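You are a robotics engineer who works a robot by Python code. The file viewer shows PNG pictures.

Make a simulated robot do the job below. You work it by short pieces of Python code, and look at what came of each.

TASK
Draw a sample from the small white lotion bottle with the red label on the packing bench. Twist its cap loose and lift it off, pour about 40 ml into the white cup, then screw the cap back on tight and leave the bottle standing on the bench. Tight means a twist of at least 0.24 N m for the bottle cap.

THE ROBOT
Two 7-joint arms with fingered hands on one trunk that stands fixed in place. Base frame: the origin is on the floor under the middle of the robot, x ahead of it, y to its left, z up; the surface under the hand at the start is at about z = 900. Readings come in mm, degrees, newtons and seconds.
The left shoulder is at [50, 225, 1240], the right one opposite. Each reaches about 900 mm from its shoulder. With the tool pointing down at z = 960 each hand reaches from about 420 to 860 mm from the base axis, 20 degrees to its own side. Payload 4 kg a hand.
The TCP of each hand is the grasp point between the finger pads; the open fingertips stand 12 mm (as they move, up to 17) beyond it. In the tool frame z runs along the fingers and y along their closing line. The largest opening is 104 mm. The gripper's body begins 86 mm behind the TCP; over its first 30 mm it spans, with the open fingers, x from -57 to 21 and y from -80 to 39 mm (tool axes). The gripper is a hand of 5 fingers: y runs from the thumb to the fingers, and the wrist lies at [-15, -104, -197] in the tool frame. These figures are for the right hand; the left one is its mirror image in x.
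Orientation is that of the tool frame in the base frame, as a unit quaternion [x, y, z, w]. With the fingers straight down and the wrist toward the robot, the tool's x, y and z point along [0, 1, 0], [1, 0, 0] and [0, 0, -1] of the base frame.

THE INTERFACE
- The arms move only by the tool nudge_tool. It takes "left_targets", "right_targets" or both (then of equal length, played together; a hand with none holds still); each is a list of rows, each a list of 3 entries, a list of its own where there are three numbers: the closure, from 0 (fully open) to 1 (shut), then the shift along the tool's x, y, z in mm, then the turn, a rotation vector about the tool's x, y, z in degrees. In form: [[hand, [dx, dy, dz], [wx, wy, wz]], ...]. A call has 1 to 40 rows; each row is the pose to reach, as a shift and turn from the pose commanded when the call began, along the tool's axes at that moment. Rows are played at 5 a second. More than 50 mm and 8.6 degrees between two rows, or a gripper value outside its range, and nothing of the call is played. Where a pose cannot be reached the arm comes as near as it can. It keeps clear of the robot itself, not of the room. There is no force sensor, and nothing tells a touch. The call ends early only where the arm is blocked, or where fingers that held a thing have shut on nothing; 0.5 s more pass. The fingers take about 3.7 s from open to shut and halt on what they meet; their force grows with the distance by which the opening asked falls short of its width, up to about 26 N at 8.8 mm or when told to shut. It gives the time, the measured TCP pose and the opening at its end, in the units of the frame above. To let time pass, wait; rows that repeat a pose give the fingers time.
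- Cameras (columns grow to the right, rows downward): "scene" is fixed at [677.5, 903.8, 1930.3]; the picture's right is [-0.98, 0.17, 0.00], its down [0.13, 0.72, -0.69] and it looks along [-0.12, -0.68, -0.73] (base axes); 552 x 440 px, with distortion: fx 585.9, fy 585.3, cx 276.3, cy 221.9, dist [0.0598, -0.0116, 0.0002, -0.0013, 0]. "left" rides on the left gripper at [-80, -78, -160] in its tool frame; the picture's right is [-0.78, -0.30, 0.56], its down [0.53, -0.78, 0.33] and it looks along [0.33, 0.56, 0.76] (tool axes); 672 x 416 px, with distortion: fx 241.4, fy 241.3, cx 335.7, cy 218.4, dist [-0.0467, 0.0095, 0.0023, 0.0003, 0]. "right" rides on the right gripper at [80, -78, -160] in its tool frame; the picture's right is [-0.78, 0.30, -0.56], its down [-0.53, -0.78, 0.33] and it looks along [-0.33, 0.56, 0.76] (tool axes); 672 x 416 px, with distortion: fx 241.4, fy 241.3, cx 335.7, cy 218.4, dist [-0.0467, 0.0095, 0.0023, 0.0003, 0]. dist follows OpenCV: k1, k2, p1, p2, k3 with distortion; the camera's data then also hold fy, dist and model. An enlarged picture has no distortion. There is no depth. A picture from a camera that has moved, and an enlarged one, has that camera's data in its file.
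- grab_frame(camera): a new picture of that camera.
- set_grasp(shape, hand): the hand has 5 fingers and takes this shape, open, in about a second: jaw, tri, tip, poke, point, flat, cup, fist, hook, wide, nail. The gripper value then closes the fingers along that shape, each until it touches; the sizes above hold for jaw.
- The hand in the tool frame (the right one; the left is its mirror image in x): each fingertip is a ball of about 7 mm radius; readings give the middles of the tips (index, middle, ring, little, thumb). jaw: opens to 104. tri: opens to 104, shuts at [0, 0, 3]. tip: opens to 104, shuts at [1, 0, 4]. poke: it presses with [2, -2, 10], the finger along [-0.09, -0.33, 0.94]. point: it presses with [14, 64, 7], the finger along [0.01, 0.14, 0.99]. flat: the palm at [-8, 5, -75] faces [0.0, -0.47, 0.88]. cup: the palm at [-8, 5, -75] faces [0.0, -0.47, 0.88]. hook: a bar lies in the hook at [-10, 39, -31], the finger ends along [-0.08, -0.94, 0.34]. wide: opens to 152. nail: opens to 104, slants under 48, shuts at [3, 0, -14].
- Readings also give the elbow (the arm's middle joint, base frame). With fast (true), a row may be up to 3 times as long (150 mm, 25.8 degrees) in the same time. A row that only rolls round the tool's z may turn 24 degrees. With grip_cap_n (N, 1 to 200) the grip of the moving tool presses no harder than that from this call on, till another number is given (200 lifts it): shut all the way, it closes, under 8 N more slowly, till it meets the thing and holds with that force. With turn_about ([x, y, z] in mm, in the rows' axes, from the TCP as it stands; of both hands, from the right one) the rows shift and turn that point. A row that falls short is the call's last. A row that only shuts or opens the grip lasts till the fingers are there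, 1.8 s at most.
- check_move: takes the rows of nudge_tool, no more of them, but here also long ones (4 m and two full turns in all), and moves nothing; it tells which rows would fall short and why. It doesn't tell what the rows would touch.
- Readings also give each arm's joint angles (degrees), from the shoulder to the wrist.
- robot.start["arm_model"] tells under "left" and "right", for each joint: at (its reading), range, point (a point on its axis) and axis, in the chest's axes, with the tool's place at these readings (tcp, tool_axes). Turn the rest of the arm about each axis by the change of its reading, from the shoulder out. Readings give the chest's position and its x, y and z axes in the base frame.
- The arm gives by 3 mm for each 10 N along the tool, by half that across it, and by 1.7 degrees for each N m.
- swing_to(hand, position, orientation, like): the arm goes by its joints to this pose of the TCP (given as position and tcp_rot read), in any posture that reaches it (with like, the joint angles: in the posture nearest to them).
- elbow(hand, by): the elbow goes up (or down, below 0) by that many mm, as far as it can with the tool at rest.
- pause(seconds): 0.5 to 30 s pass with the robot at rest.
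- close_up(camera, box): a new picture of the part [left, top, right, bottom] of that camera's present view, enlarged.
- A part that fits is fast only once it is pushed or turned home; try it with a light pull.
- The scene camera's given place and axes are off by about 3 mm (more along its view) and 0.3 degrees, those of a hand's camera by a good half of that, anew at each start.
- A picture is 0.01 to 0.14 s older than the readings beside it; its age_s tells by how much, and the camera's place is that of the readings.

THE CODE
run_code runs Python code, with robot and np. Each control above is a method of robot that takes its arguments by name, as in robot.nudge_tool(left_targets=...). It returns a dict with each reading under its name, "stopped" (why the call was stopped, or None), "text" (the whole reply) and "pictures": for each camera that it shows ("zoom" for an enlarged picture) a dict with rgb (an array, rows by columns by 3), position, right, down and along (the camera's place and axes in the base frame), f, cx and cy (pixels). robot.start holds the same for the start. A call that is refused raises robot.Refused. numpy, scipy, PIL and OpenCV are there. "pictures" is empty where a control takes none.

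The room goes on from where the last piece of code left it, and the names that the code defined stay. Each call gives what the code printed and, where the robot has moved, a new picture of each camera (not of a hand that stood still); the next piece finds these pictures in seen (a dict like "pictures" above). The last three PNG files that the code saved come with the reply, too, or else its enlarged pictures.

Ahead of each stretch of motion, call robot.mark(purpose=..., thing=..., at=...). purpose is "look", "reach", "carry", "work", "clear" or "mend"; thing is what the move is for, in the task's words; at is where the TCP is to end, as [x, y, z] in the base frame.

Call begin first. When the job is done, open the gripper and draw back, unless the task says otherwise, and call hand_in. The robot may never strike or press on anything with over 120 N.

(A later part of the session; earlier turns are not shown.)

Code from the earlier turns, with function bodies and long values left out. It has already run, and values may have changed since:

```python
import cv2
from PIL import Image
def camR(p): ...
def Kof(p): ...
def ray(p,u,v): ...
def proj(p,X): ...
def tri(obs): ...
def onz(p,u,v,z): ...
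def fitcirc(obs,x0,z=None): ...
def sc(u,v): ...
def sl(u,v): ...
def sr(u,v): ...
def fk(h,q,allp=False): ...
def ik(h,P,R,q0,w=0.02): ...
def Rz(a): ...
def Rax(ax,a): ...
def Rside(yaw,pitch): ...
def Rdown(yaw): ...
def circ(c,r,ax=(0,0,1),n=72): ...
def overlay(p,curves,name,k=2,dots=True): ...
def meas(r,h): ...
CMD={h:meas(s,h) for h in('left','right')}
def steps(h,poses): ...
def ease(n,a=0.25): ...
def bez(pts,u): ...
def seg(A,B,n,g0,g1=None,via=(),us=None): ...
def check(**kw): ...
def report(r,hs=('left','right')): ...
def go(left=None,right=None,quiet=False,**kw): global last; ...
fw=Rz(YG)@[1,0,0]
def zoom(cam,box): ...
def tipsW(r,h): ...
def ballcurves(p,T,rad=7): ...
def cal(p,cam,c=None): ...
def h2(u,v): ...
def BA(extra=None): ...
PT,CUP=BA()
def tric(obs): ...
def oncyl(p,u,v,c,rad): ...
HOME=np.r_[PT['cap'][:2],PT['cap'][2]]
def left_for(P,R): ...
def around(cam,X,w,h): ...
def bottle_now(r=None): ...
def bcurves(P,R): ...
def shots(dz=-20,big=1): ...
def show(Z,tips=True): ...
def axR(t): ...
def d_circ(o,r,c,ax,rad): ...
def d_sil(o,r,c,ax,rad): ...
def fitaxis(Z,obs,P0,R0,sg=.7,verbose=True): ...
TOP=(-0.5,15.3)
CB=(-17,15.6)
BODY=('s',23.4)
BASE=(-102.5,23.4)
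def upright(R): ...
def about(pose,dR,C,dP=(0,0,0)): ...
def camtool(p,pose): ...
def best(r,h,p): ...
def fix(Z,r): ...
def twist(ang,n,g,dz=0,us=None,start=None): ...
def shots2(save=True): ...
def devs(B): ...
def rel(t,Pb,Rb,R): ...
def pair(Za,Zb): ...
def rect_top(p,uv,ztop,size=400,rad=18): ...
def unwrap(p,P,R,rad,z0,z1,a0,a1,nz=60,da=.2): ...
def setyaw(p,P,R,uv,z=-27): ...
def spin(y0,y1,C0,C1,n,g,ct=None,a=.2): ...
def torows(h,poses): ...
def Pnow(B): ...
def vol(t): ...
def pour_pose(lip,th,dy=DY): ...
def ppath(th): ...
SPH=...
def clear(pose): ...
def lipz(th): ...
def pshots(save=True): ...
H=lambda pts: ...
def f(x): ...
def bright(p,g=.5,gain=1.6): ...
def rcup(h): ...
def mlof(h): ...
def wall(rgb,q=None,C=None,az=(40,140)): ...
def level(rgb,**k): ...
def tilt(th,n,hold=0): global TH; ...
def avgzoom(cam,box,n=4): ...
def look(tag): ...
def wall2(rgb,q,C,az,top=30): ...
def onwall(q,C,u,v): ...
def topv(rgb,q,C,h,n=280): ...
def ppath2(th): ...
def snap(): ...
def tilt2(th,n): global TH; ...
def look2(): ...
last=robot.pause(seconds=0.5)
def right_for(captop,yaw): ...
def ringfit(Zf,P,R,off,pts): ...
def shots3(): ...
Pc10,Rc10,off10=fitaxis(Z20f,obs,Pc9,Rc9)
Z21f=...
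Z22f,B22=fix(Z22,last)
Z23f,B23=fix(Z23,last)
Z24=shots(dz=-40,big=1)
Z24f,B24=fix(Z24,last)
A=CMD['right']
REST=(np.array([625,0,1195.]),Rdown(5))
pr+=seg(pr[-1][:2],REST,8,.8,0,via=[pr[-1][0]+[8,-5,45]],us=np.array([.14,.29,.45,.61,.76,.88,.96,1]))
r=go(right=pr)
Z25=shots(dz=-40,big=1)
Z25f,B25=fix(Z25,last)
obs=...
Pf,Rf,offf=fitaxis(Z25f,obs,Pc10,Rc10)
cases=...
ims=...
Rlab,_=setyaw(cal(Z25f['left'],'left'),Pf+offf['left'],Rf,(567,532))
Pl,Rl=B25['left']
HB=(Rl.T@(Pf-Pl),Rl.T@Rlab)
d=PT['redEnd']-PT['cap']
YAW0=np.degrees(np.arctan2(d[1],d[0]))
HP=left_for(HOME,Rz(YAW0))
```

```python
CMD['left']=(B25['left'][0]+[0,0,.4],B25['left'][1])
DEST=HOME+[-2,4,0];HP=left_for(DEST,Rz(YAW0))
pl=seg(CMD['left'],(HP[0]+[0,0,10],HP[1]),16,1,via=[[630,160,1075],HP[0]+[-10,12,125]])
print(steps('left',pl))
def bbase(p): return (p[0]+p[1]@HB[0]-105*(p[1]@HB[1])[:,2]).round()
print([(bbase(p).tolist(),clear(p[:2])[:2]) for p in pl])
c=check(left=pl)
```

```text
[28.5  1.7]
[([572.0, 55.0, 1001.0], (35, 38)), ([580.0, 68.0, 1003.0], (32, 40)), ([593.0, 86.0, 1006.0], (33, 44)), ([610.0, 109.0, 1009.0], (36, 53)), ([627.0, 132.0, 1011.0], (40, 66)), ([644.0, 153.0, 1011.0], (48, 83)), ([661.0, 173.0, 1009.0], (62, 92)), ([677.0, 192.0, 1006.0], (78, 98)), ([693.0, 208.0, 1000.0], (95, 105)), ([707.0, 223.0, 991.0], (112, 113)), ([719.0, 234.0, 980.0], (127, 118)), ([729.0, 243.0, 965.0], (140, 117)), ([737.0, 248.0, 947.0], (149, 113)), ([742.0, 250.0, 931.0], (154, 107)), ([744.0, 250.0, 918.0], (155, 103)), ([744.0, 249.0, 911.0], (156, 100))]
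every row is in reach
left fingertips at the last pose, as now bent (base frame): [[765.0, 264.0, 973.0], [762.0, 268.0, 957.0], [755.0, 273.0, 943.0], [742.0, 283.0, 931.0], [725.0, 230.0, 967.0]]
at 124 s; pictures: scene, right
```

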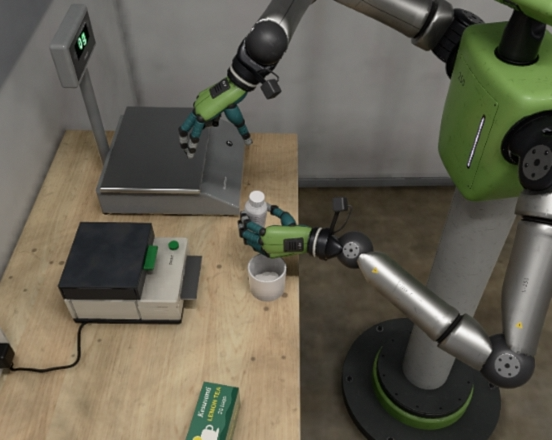

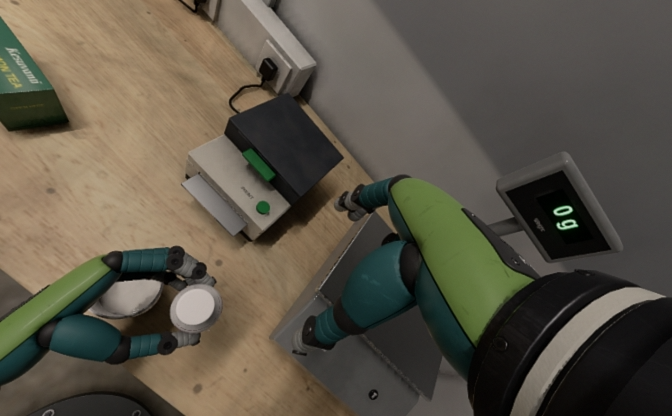

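```python
robot.mark(purpose='carry',thing='lotion bottle',at=HP[0].tolist())
r=go(left=pl)
P,R=bottle_now();X=P-50*R[:,2]
Z26={'scene':around('scene',X,92,74),'right':around('right',X,100,75),'left':zoom('left',[290,185,450,310])};r26=last;Z26f,B26=fix(Z26,last);devs(B26)
for (c,p),n in zip(Z26f.items(),'abc'): overlay(cal(p,c),bcurves(*Pnow(B26)),n+'.png')
print(Pnow(B26)[0],np.degrees(Pnow(B26)[1][:2,2]))
```

```text
t 127.6 stopped None
left [742.8 251.4 967. ] dP [-0.37 -0.26 -0.33] dR [ 0.1  -0.04 -0.1 ] gap 30.8
   q [33.0, 37.0, -36.2, 80.4, 1.0, -18.4, 123.7] elbow [218.8, 426.9, 1004.4]
   tips [[-6.4, 24.8, 2.8], [10.8, 25.1, 3.8], [26.7, 23.9, 0.1], [42.4, 19.6, -11.4], [-1.3, -28.2, 2.8]]
right [ 625.7     0.95 1194.53] [ 0.7   0.95 -0.47] [-0.16  0.11 -0.18]
left [742.52 251.61 967.39] [-0.65 -0.05  0.06] [ 0.14 -0.09 -0.08]
[ 743.66  249.17 1016.09] [-0.09 -0.14]
at 128 s; pictures: scene, left, a.png, b.png, c.png
```

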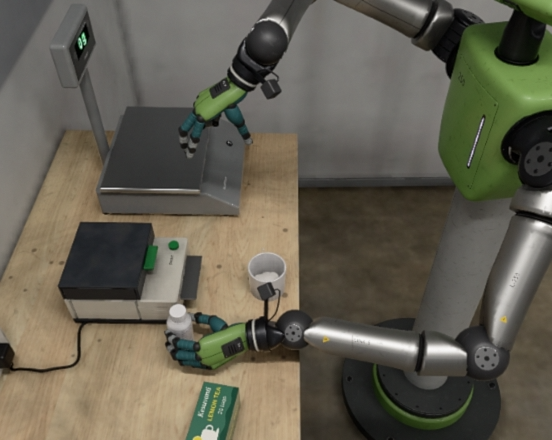

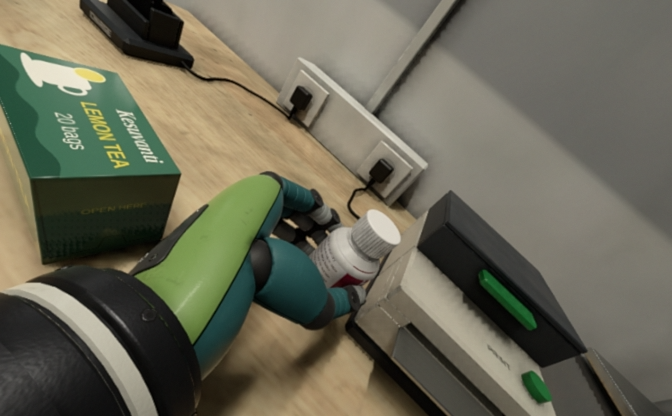

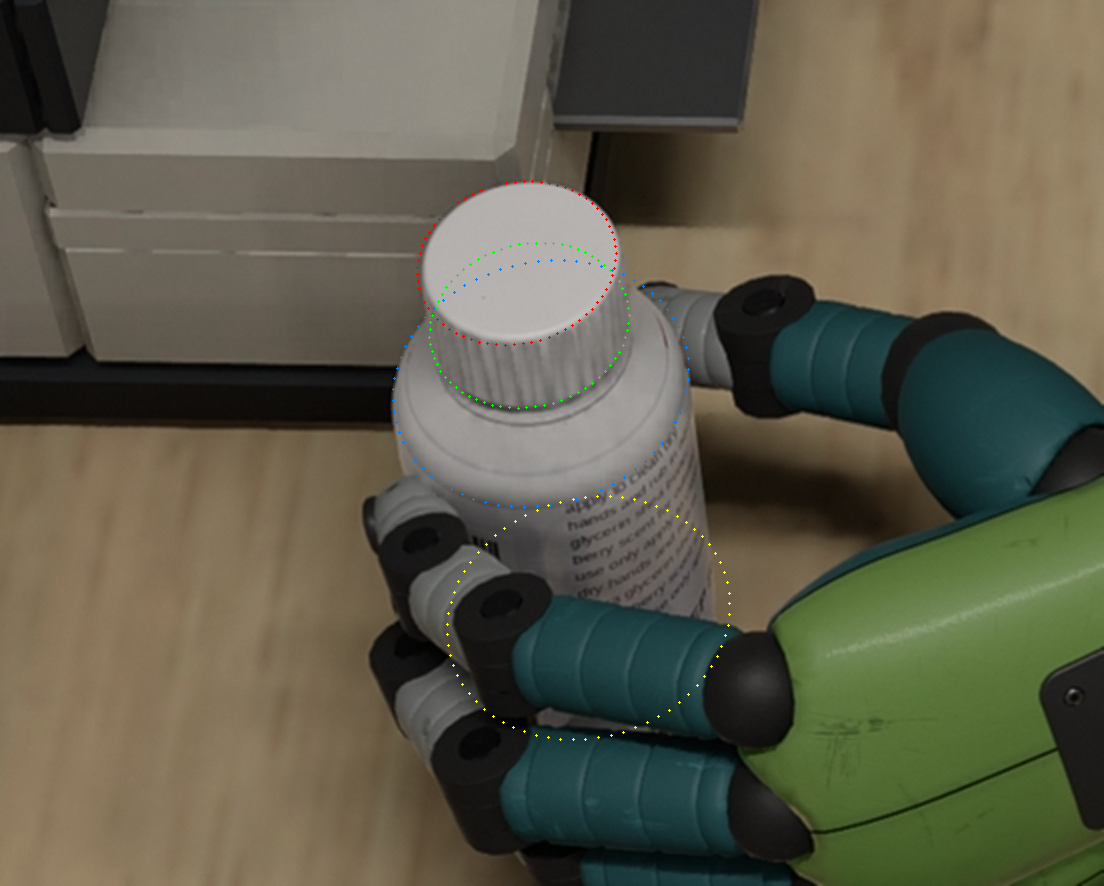

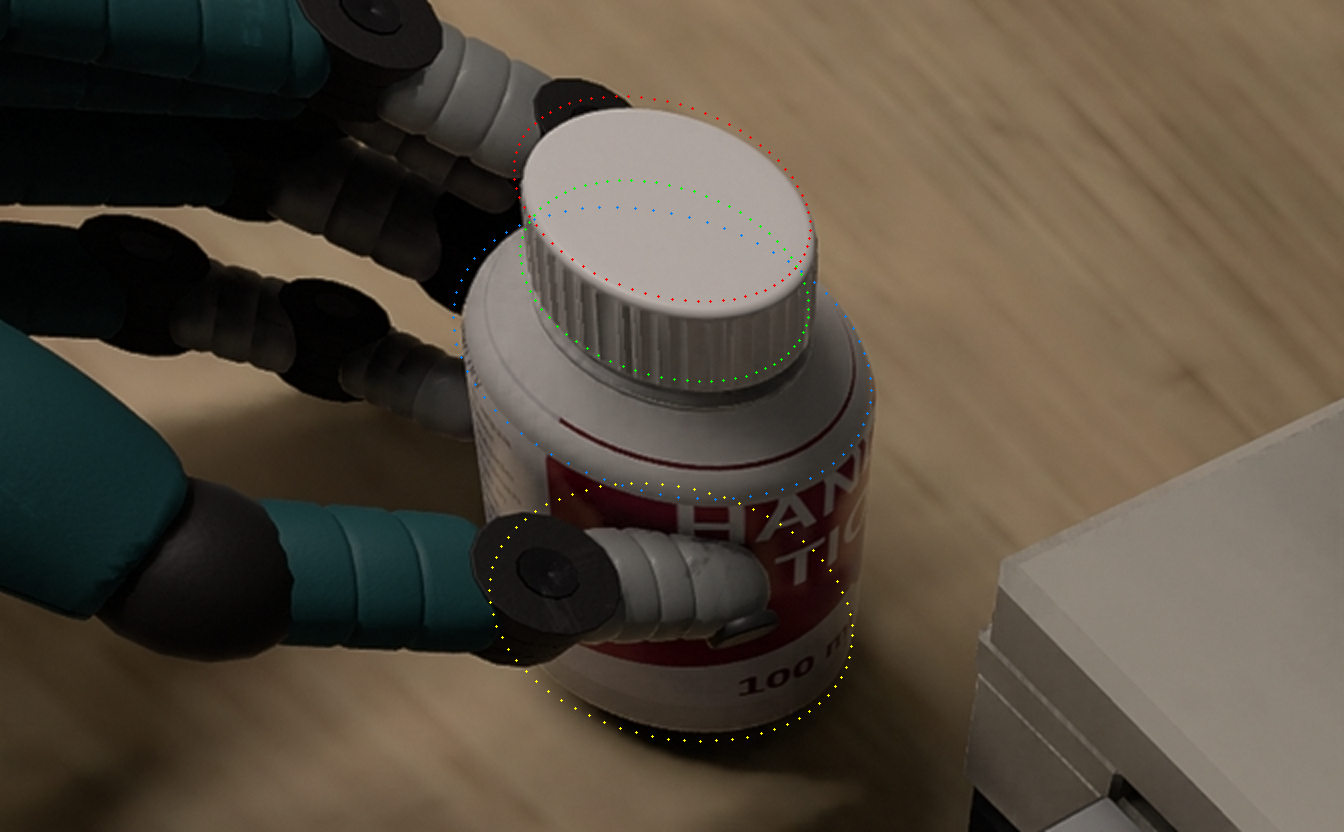

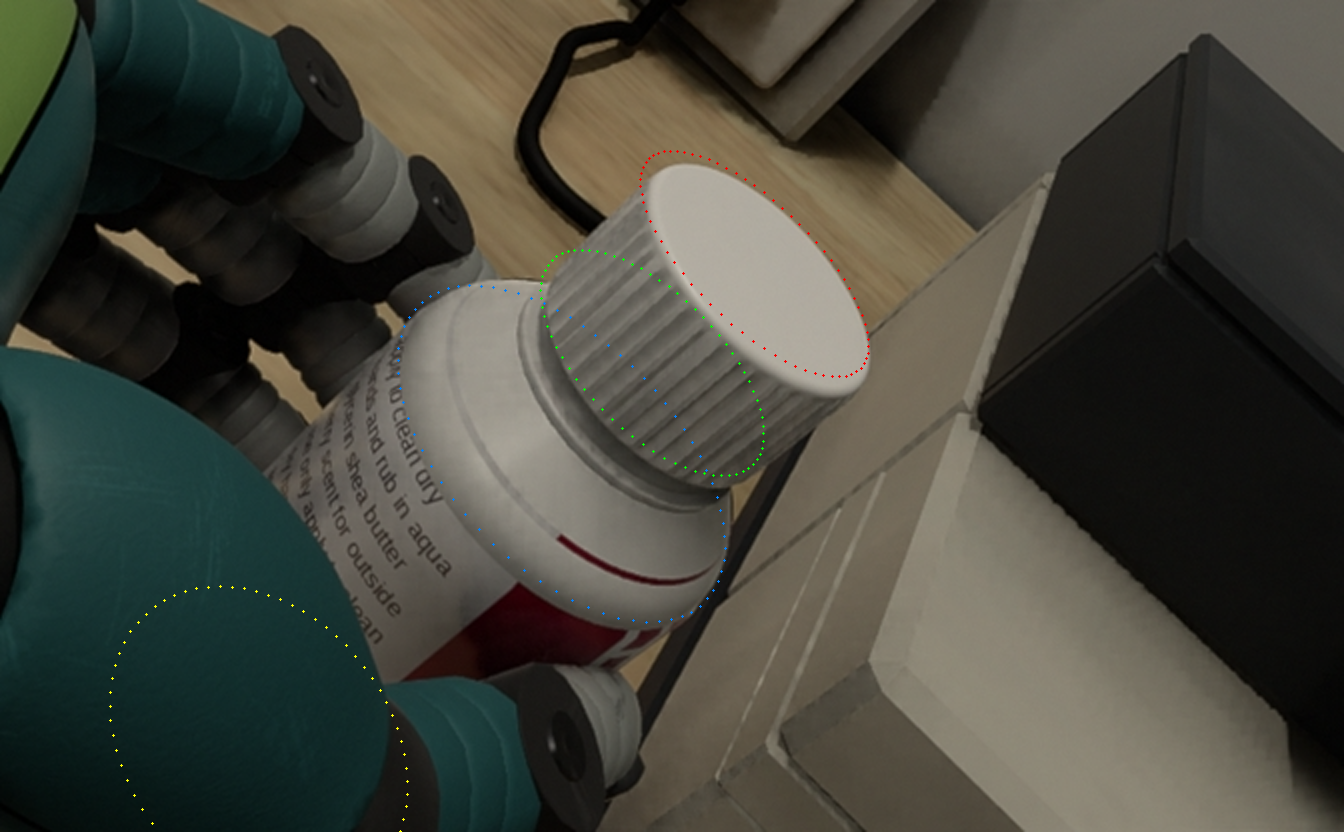

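```python
obs={'scene':[(TOP,[(421,268),(620,255),(528,182),(512,342)]),(CB,[(525,407)]),(BODY,[(392,420),(692,400),(718,610)])],
'right':[(TOP,[(520,190),(817,245),(630,108),(710,320)]),(CB,[(705,392)]),(BODY,[(463,360),(483,505),(875,430),(858,620)]),(BASE,[(700,731),(590,706),(810,697)])],
'left':[(TOP,[(685,163),(646,200),(869,360),(835,398),(797,230)]),(CB,[(544,310),(720,489)]),(BODY,[(272,466),(385,345),(640,655)])]}
Pg,Rg,offg=fitaxis(Z26f,obs,*Pnow(B26))
if np.degrees(np.arccos(Rg[2,2]))<5:
    DOWN=about(CMD['left'],upright(Rg),Pg-50*Rg[:,2],[0,0,HOME[2]-Pg[2]-0.8])
    r=go(left=seg(CMD['left'],DOWN,4,1,us=[.35,.68,.9,1]))
    robot.mark(purpose='clear',thing='lotion bottle',at=DOWN[0].tolist())
    r=go(left=[(*DOWN,.32)])
    Z27={'scene':around('scene',X,92,74),'right':around('right',X,100,75),'left':zoom('left',[290,185,450,310])};Z27f,B27=fix(Z27,last)
    for (c,p),n in zip(Z27f.items(),'abc'): overlay(cal(p,c),bcurves(DEST,np.eye(3)),n+'.png',k=1)
```

```text
P [ 742.93  247.94 1015.6 ] axis deg [-1.71 -1.71] off {'scene': array([ 0.08,  0.43, -0.15]), 'right': array([ 0.09, -0.25,  0.05]), 'left': array([-0.17, -0.13,  0.09])} 
res mm [-0.2 -0.  -0.1 -0.1 -0.2  0.2  0.1  0.2 -0.3 -0.1 -0.1 -0.2 -0.1  0.1 -0.   0.3  0.3  0.2 -0.2  0.7 -0.2 -0.  -0.1 -0.1 -0.1 -0.2 -0.1 -0.2  0.
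 -0.1]
t 129.3 stopped None
left [742.6 251.3 957.4] dP [-0.62 -0.41  0.48] dR [ 0.19 -0.36 -0.02] gap 30.7
   q [33.5, 37.1, -37.3, 79.2, 3.3, -18.1, 123.9] elbow [218.8, 423.9, 1011.1]
   tips [[-6.4, 24.8, 2.8], [10.8, 25.1, 3.8], [26.8, 23.3, 0.0], [42.4, 19.6, -11.4], [-3.1, -27.6, 3.1]]
t 130.7 stopped None
left [743.2 251.4 957.6] dP [-0.02 -0.31  0.68] dR [ 0.15 -0.06 -0.01] gap 72.8
   q [33.5, 37.0, -37.4, 79.1, 3.3, -18.1, 123.9] elbow [218.8, 423.9, 1011.1]
   tips [[-5.3, 42.9, 2.8], [11.5, 42.0, 3.4], [26.9, 42.7, 0.2], [42.5, 43.4, -11.2], [-0.2, -43.9, 3.5]]
at 131 s; pictures: scene, left, a.png, b.png, c.png
```

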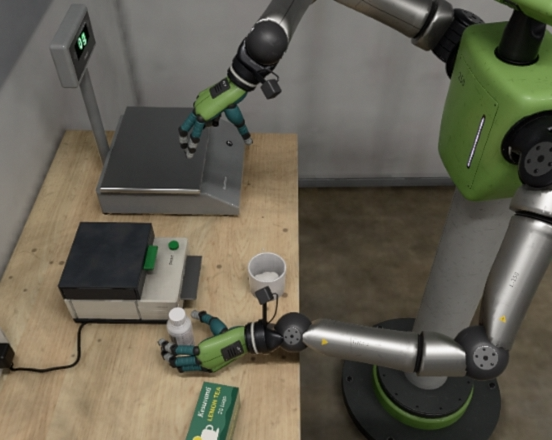

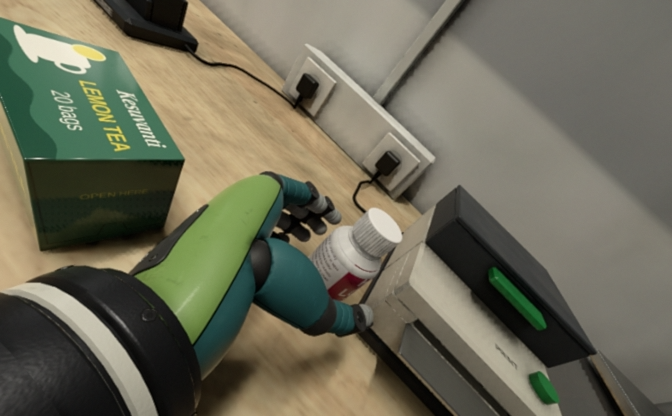

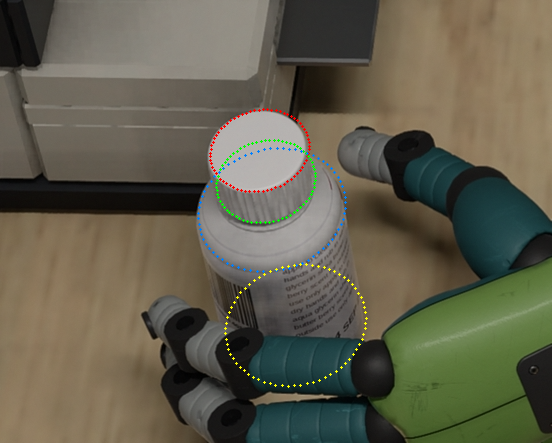

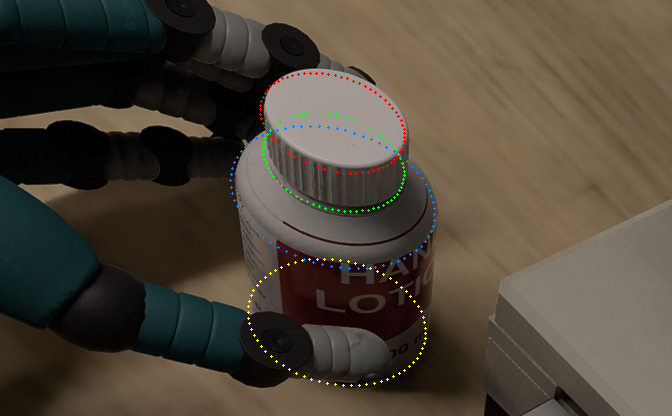

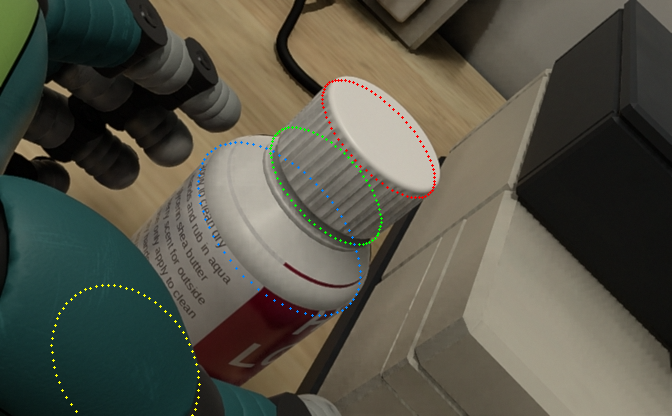

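```python
A=CMD['left'];END=(np.array([640,320,1140.]),A[1])
pl=seg(A,END,12,.32,via=[A[0]-28*fw+[-3,-3,18],A[0]-50*fw+[-10,-10,110]])
pl=[(P,R,g) for (P,R,_),g in zip(pl,[.32]*5+[.24,.16,.08,0,0,0,0])]
print(steps('left',pl),np.array([p[0] for p in pl[:6]]))
c=robot.check_move(left_targets=torows('left',pl));print(c['text'][:40])
if 'every row' in c['text']:
    robot.mark(purpose='clear',thing='lotion bottle',at=END[0].tolist())
    r=go(left=pl);report(r,('right',))
    f1=zoom('scene',[150,220,320,370]);f2=around('right',[555,138,930],130,95);f3=around('right',[625,140,900],230,240)
    overlay(f1,[],'a.png');overlay(bright(f2,.6,1.4),[],'b.png');overlay(f3,[],'c.png')
```

```text
[28.8  0. ] [[ 741.03  253.3   958.87]
 [ 736.51  256.44  964.22]
 [ 729.5   261.    975.46]
 [ 721.96  265.66  990.27]
 [ 713.79  270.59 1007.91]
 [ 704.76  276.05 1027.81]]
every row is in reach
left fingertips at
t 133.6 stopped None
left [ 639.   319.8 1141. ] dP [-1.  -0.2  1. ] dR [ 0.15 -0.06 -0.01] gap 102.6
   q [35.4, 68.6, -34.5, 111.0, 26.6, -31.7, 127.6] elbow [144.3, 548.4, 1133.8]
   tips [[-6.3, 55.1, 3.5], [11.0, 59.2, 3.8], [27.4, 59.2, 1.4], [43.1, 57.2, -19.0], [-0.1, -58.9, 2.2]]
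t 133.6 stopped None
right [ 626.1    0.5 1193.9] dP [ 1.1  0.5 -1.1] dR [-0.17  0.15 -0.22] gap 99.0
   q [114.8, 17.2, -100.1, 82.8, 81.1, -72.7, 63.7] elbow [362.1, -311.7, 1376.8]
   tips [[9.4, 59.4, 3.3], [-8.9, 59.4, 4.4], [-24.6, -7.5, -55.8], [-35.4, -8.7, -62.1], [-0.9, -59.8, 0.9]]
at 134 s; pictures: scene, left, a.png, b.png, c.png
```

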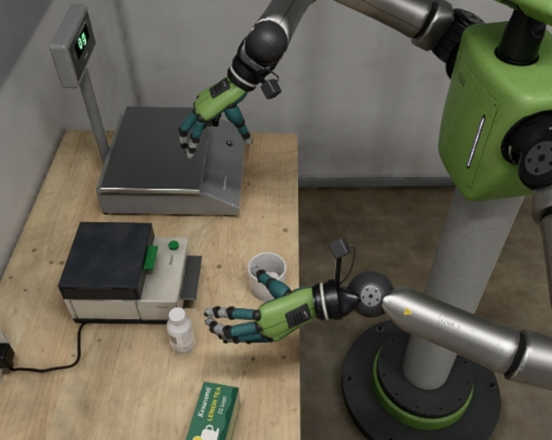

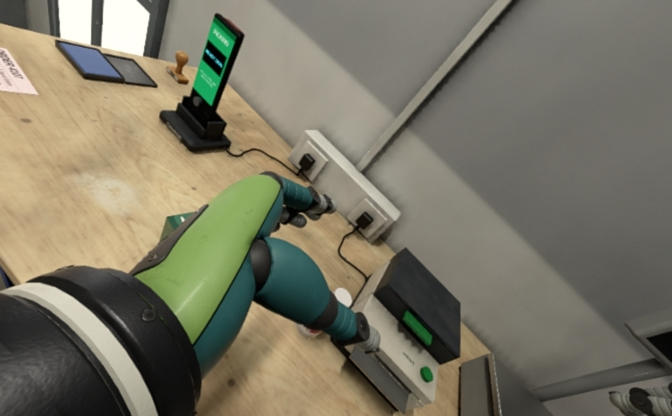

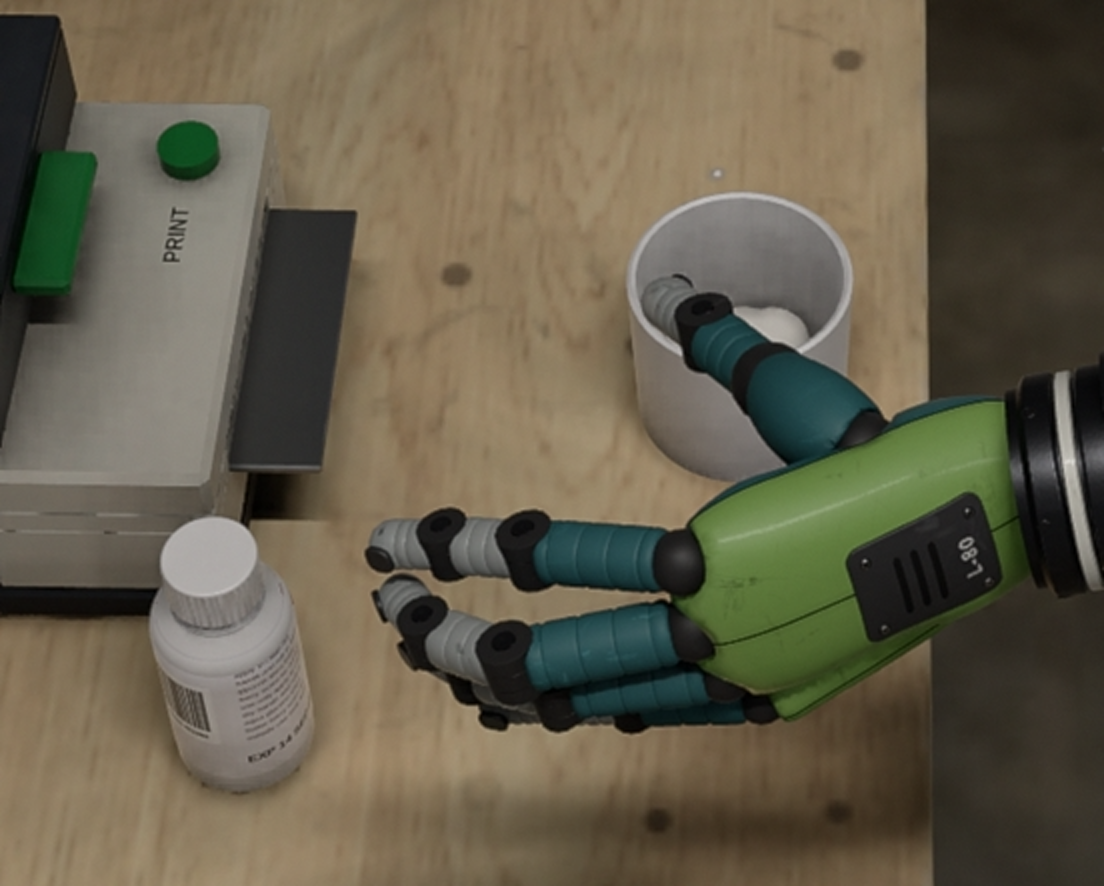

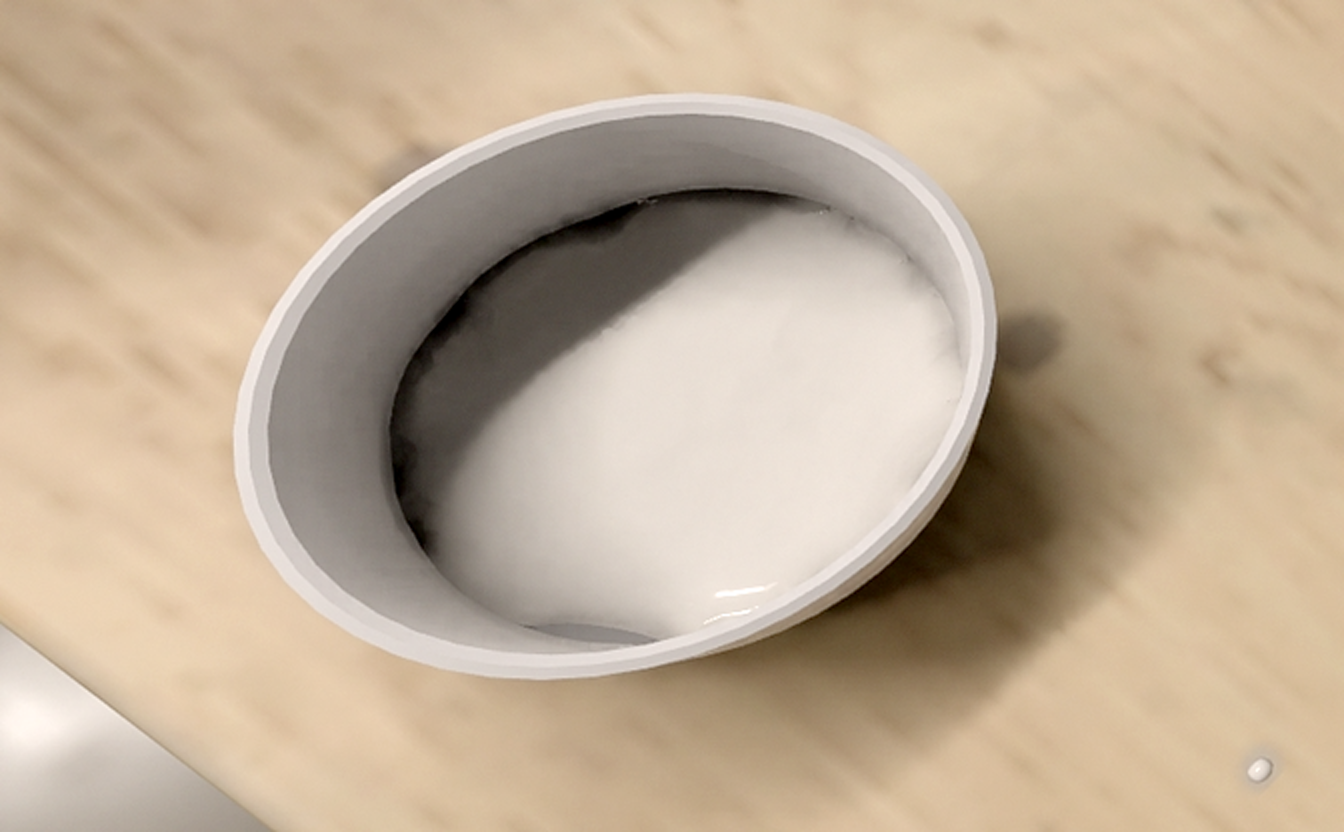

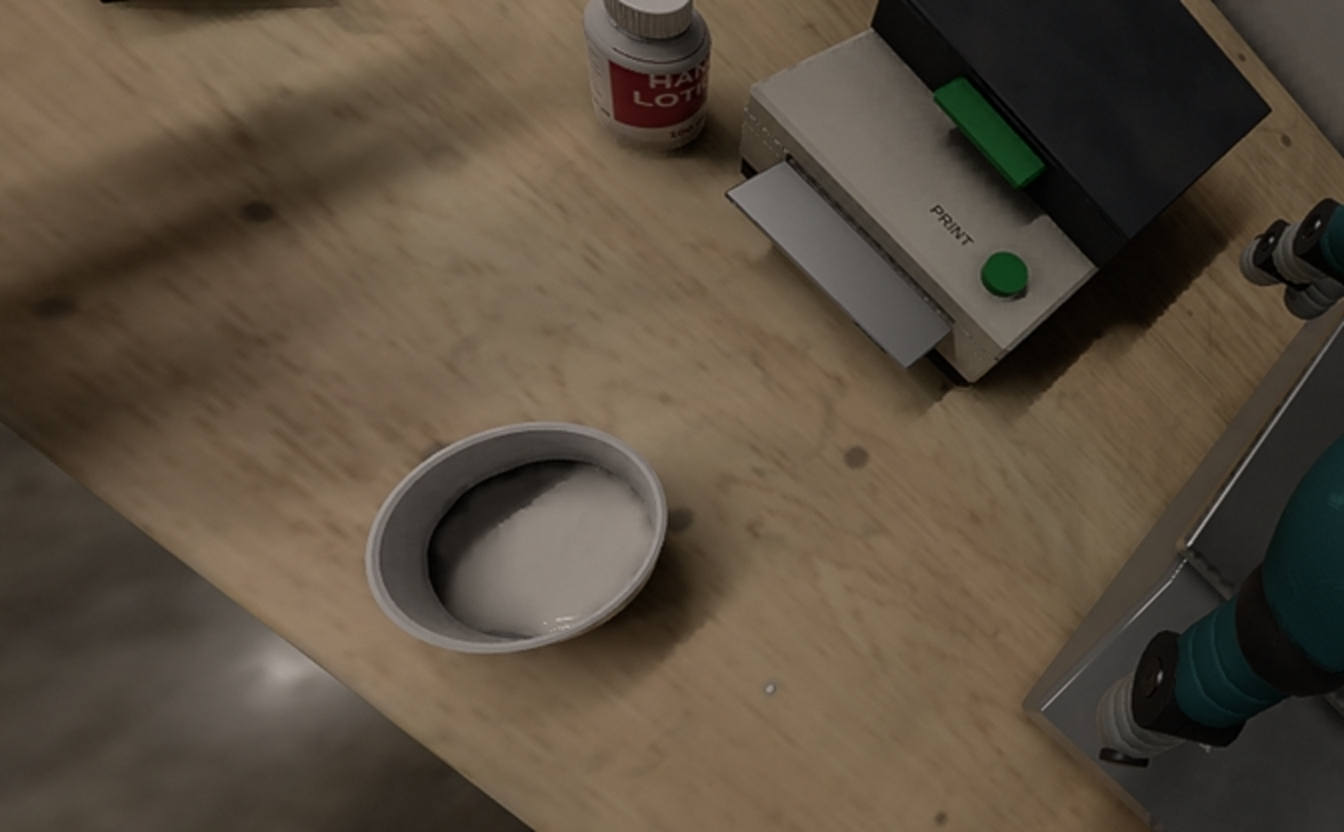

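Request:
hand_in()

```text
Handed in.
```

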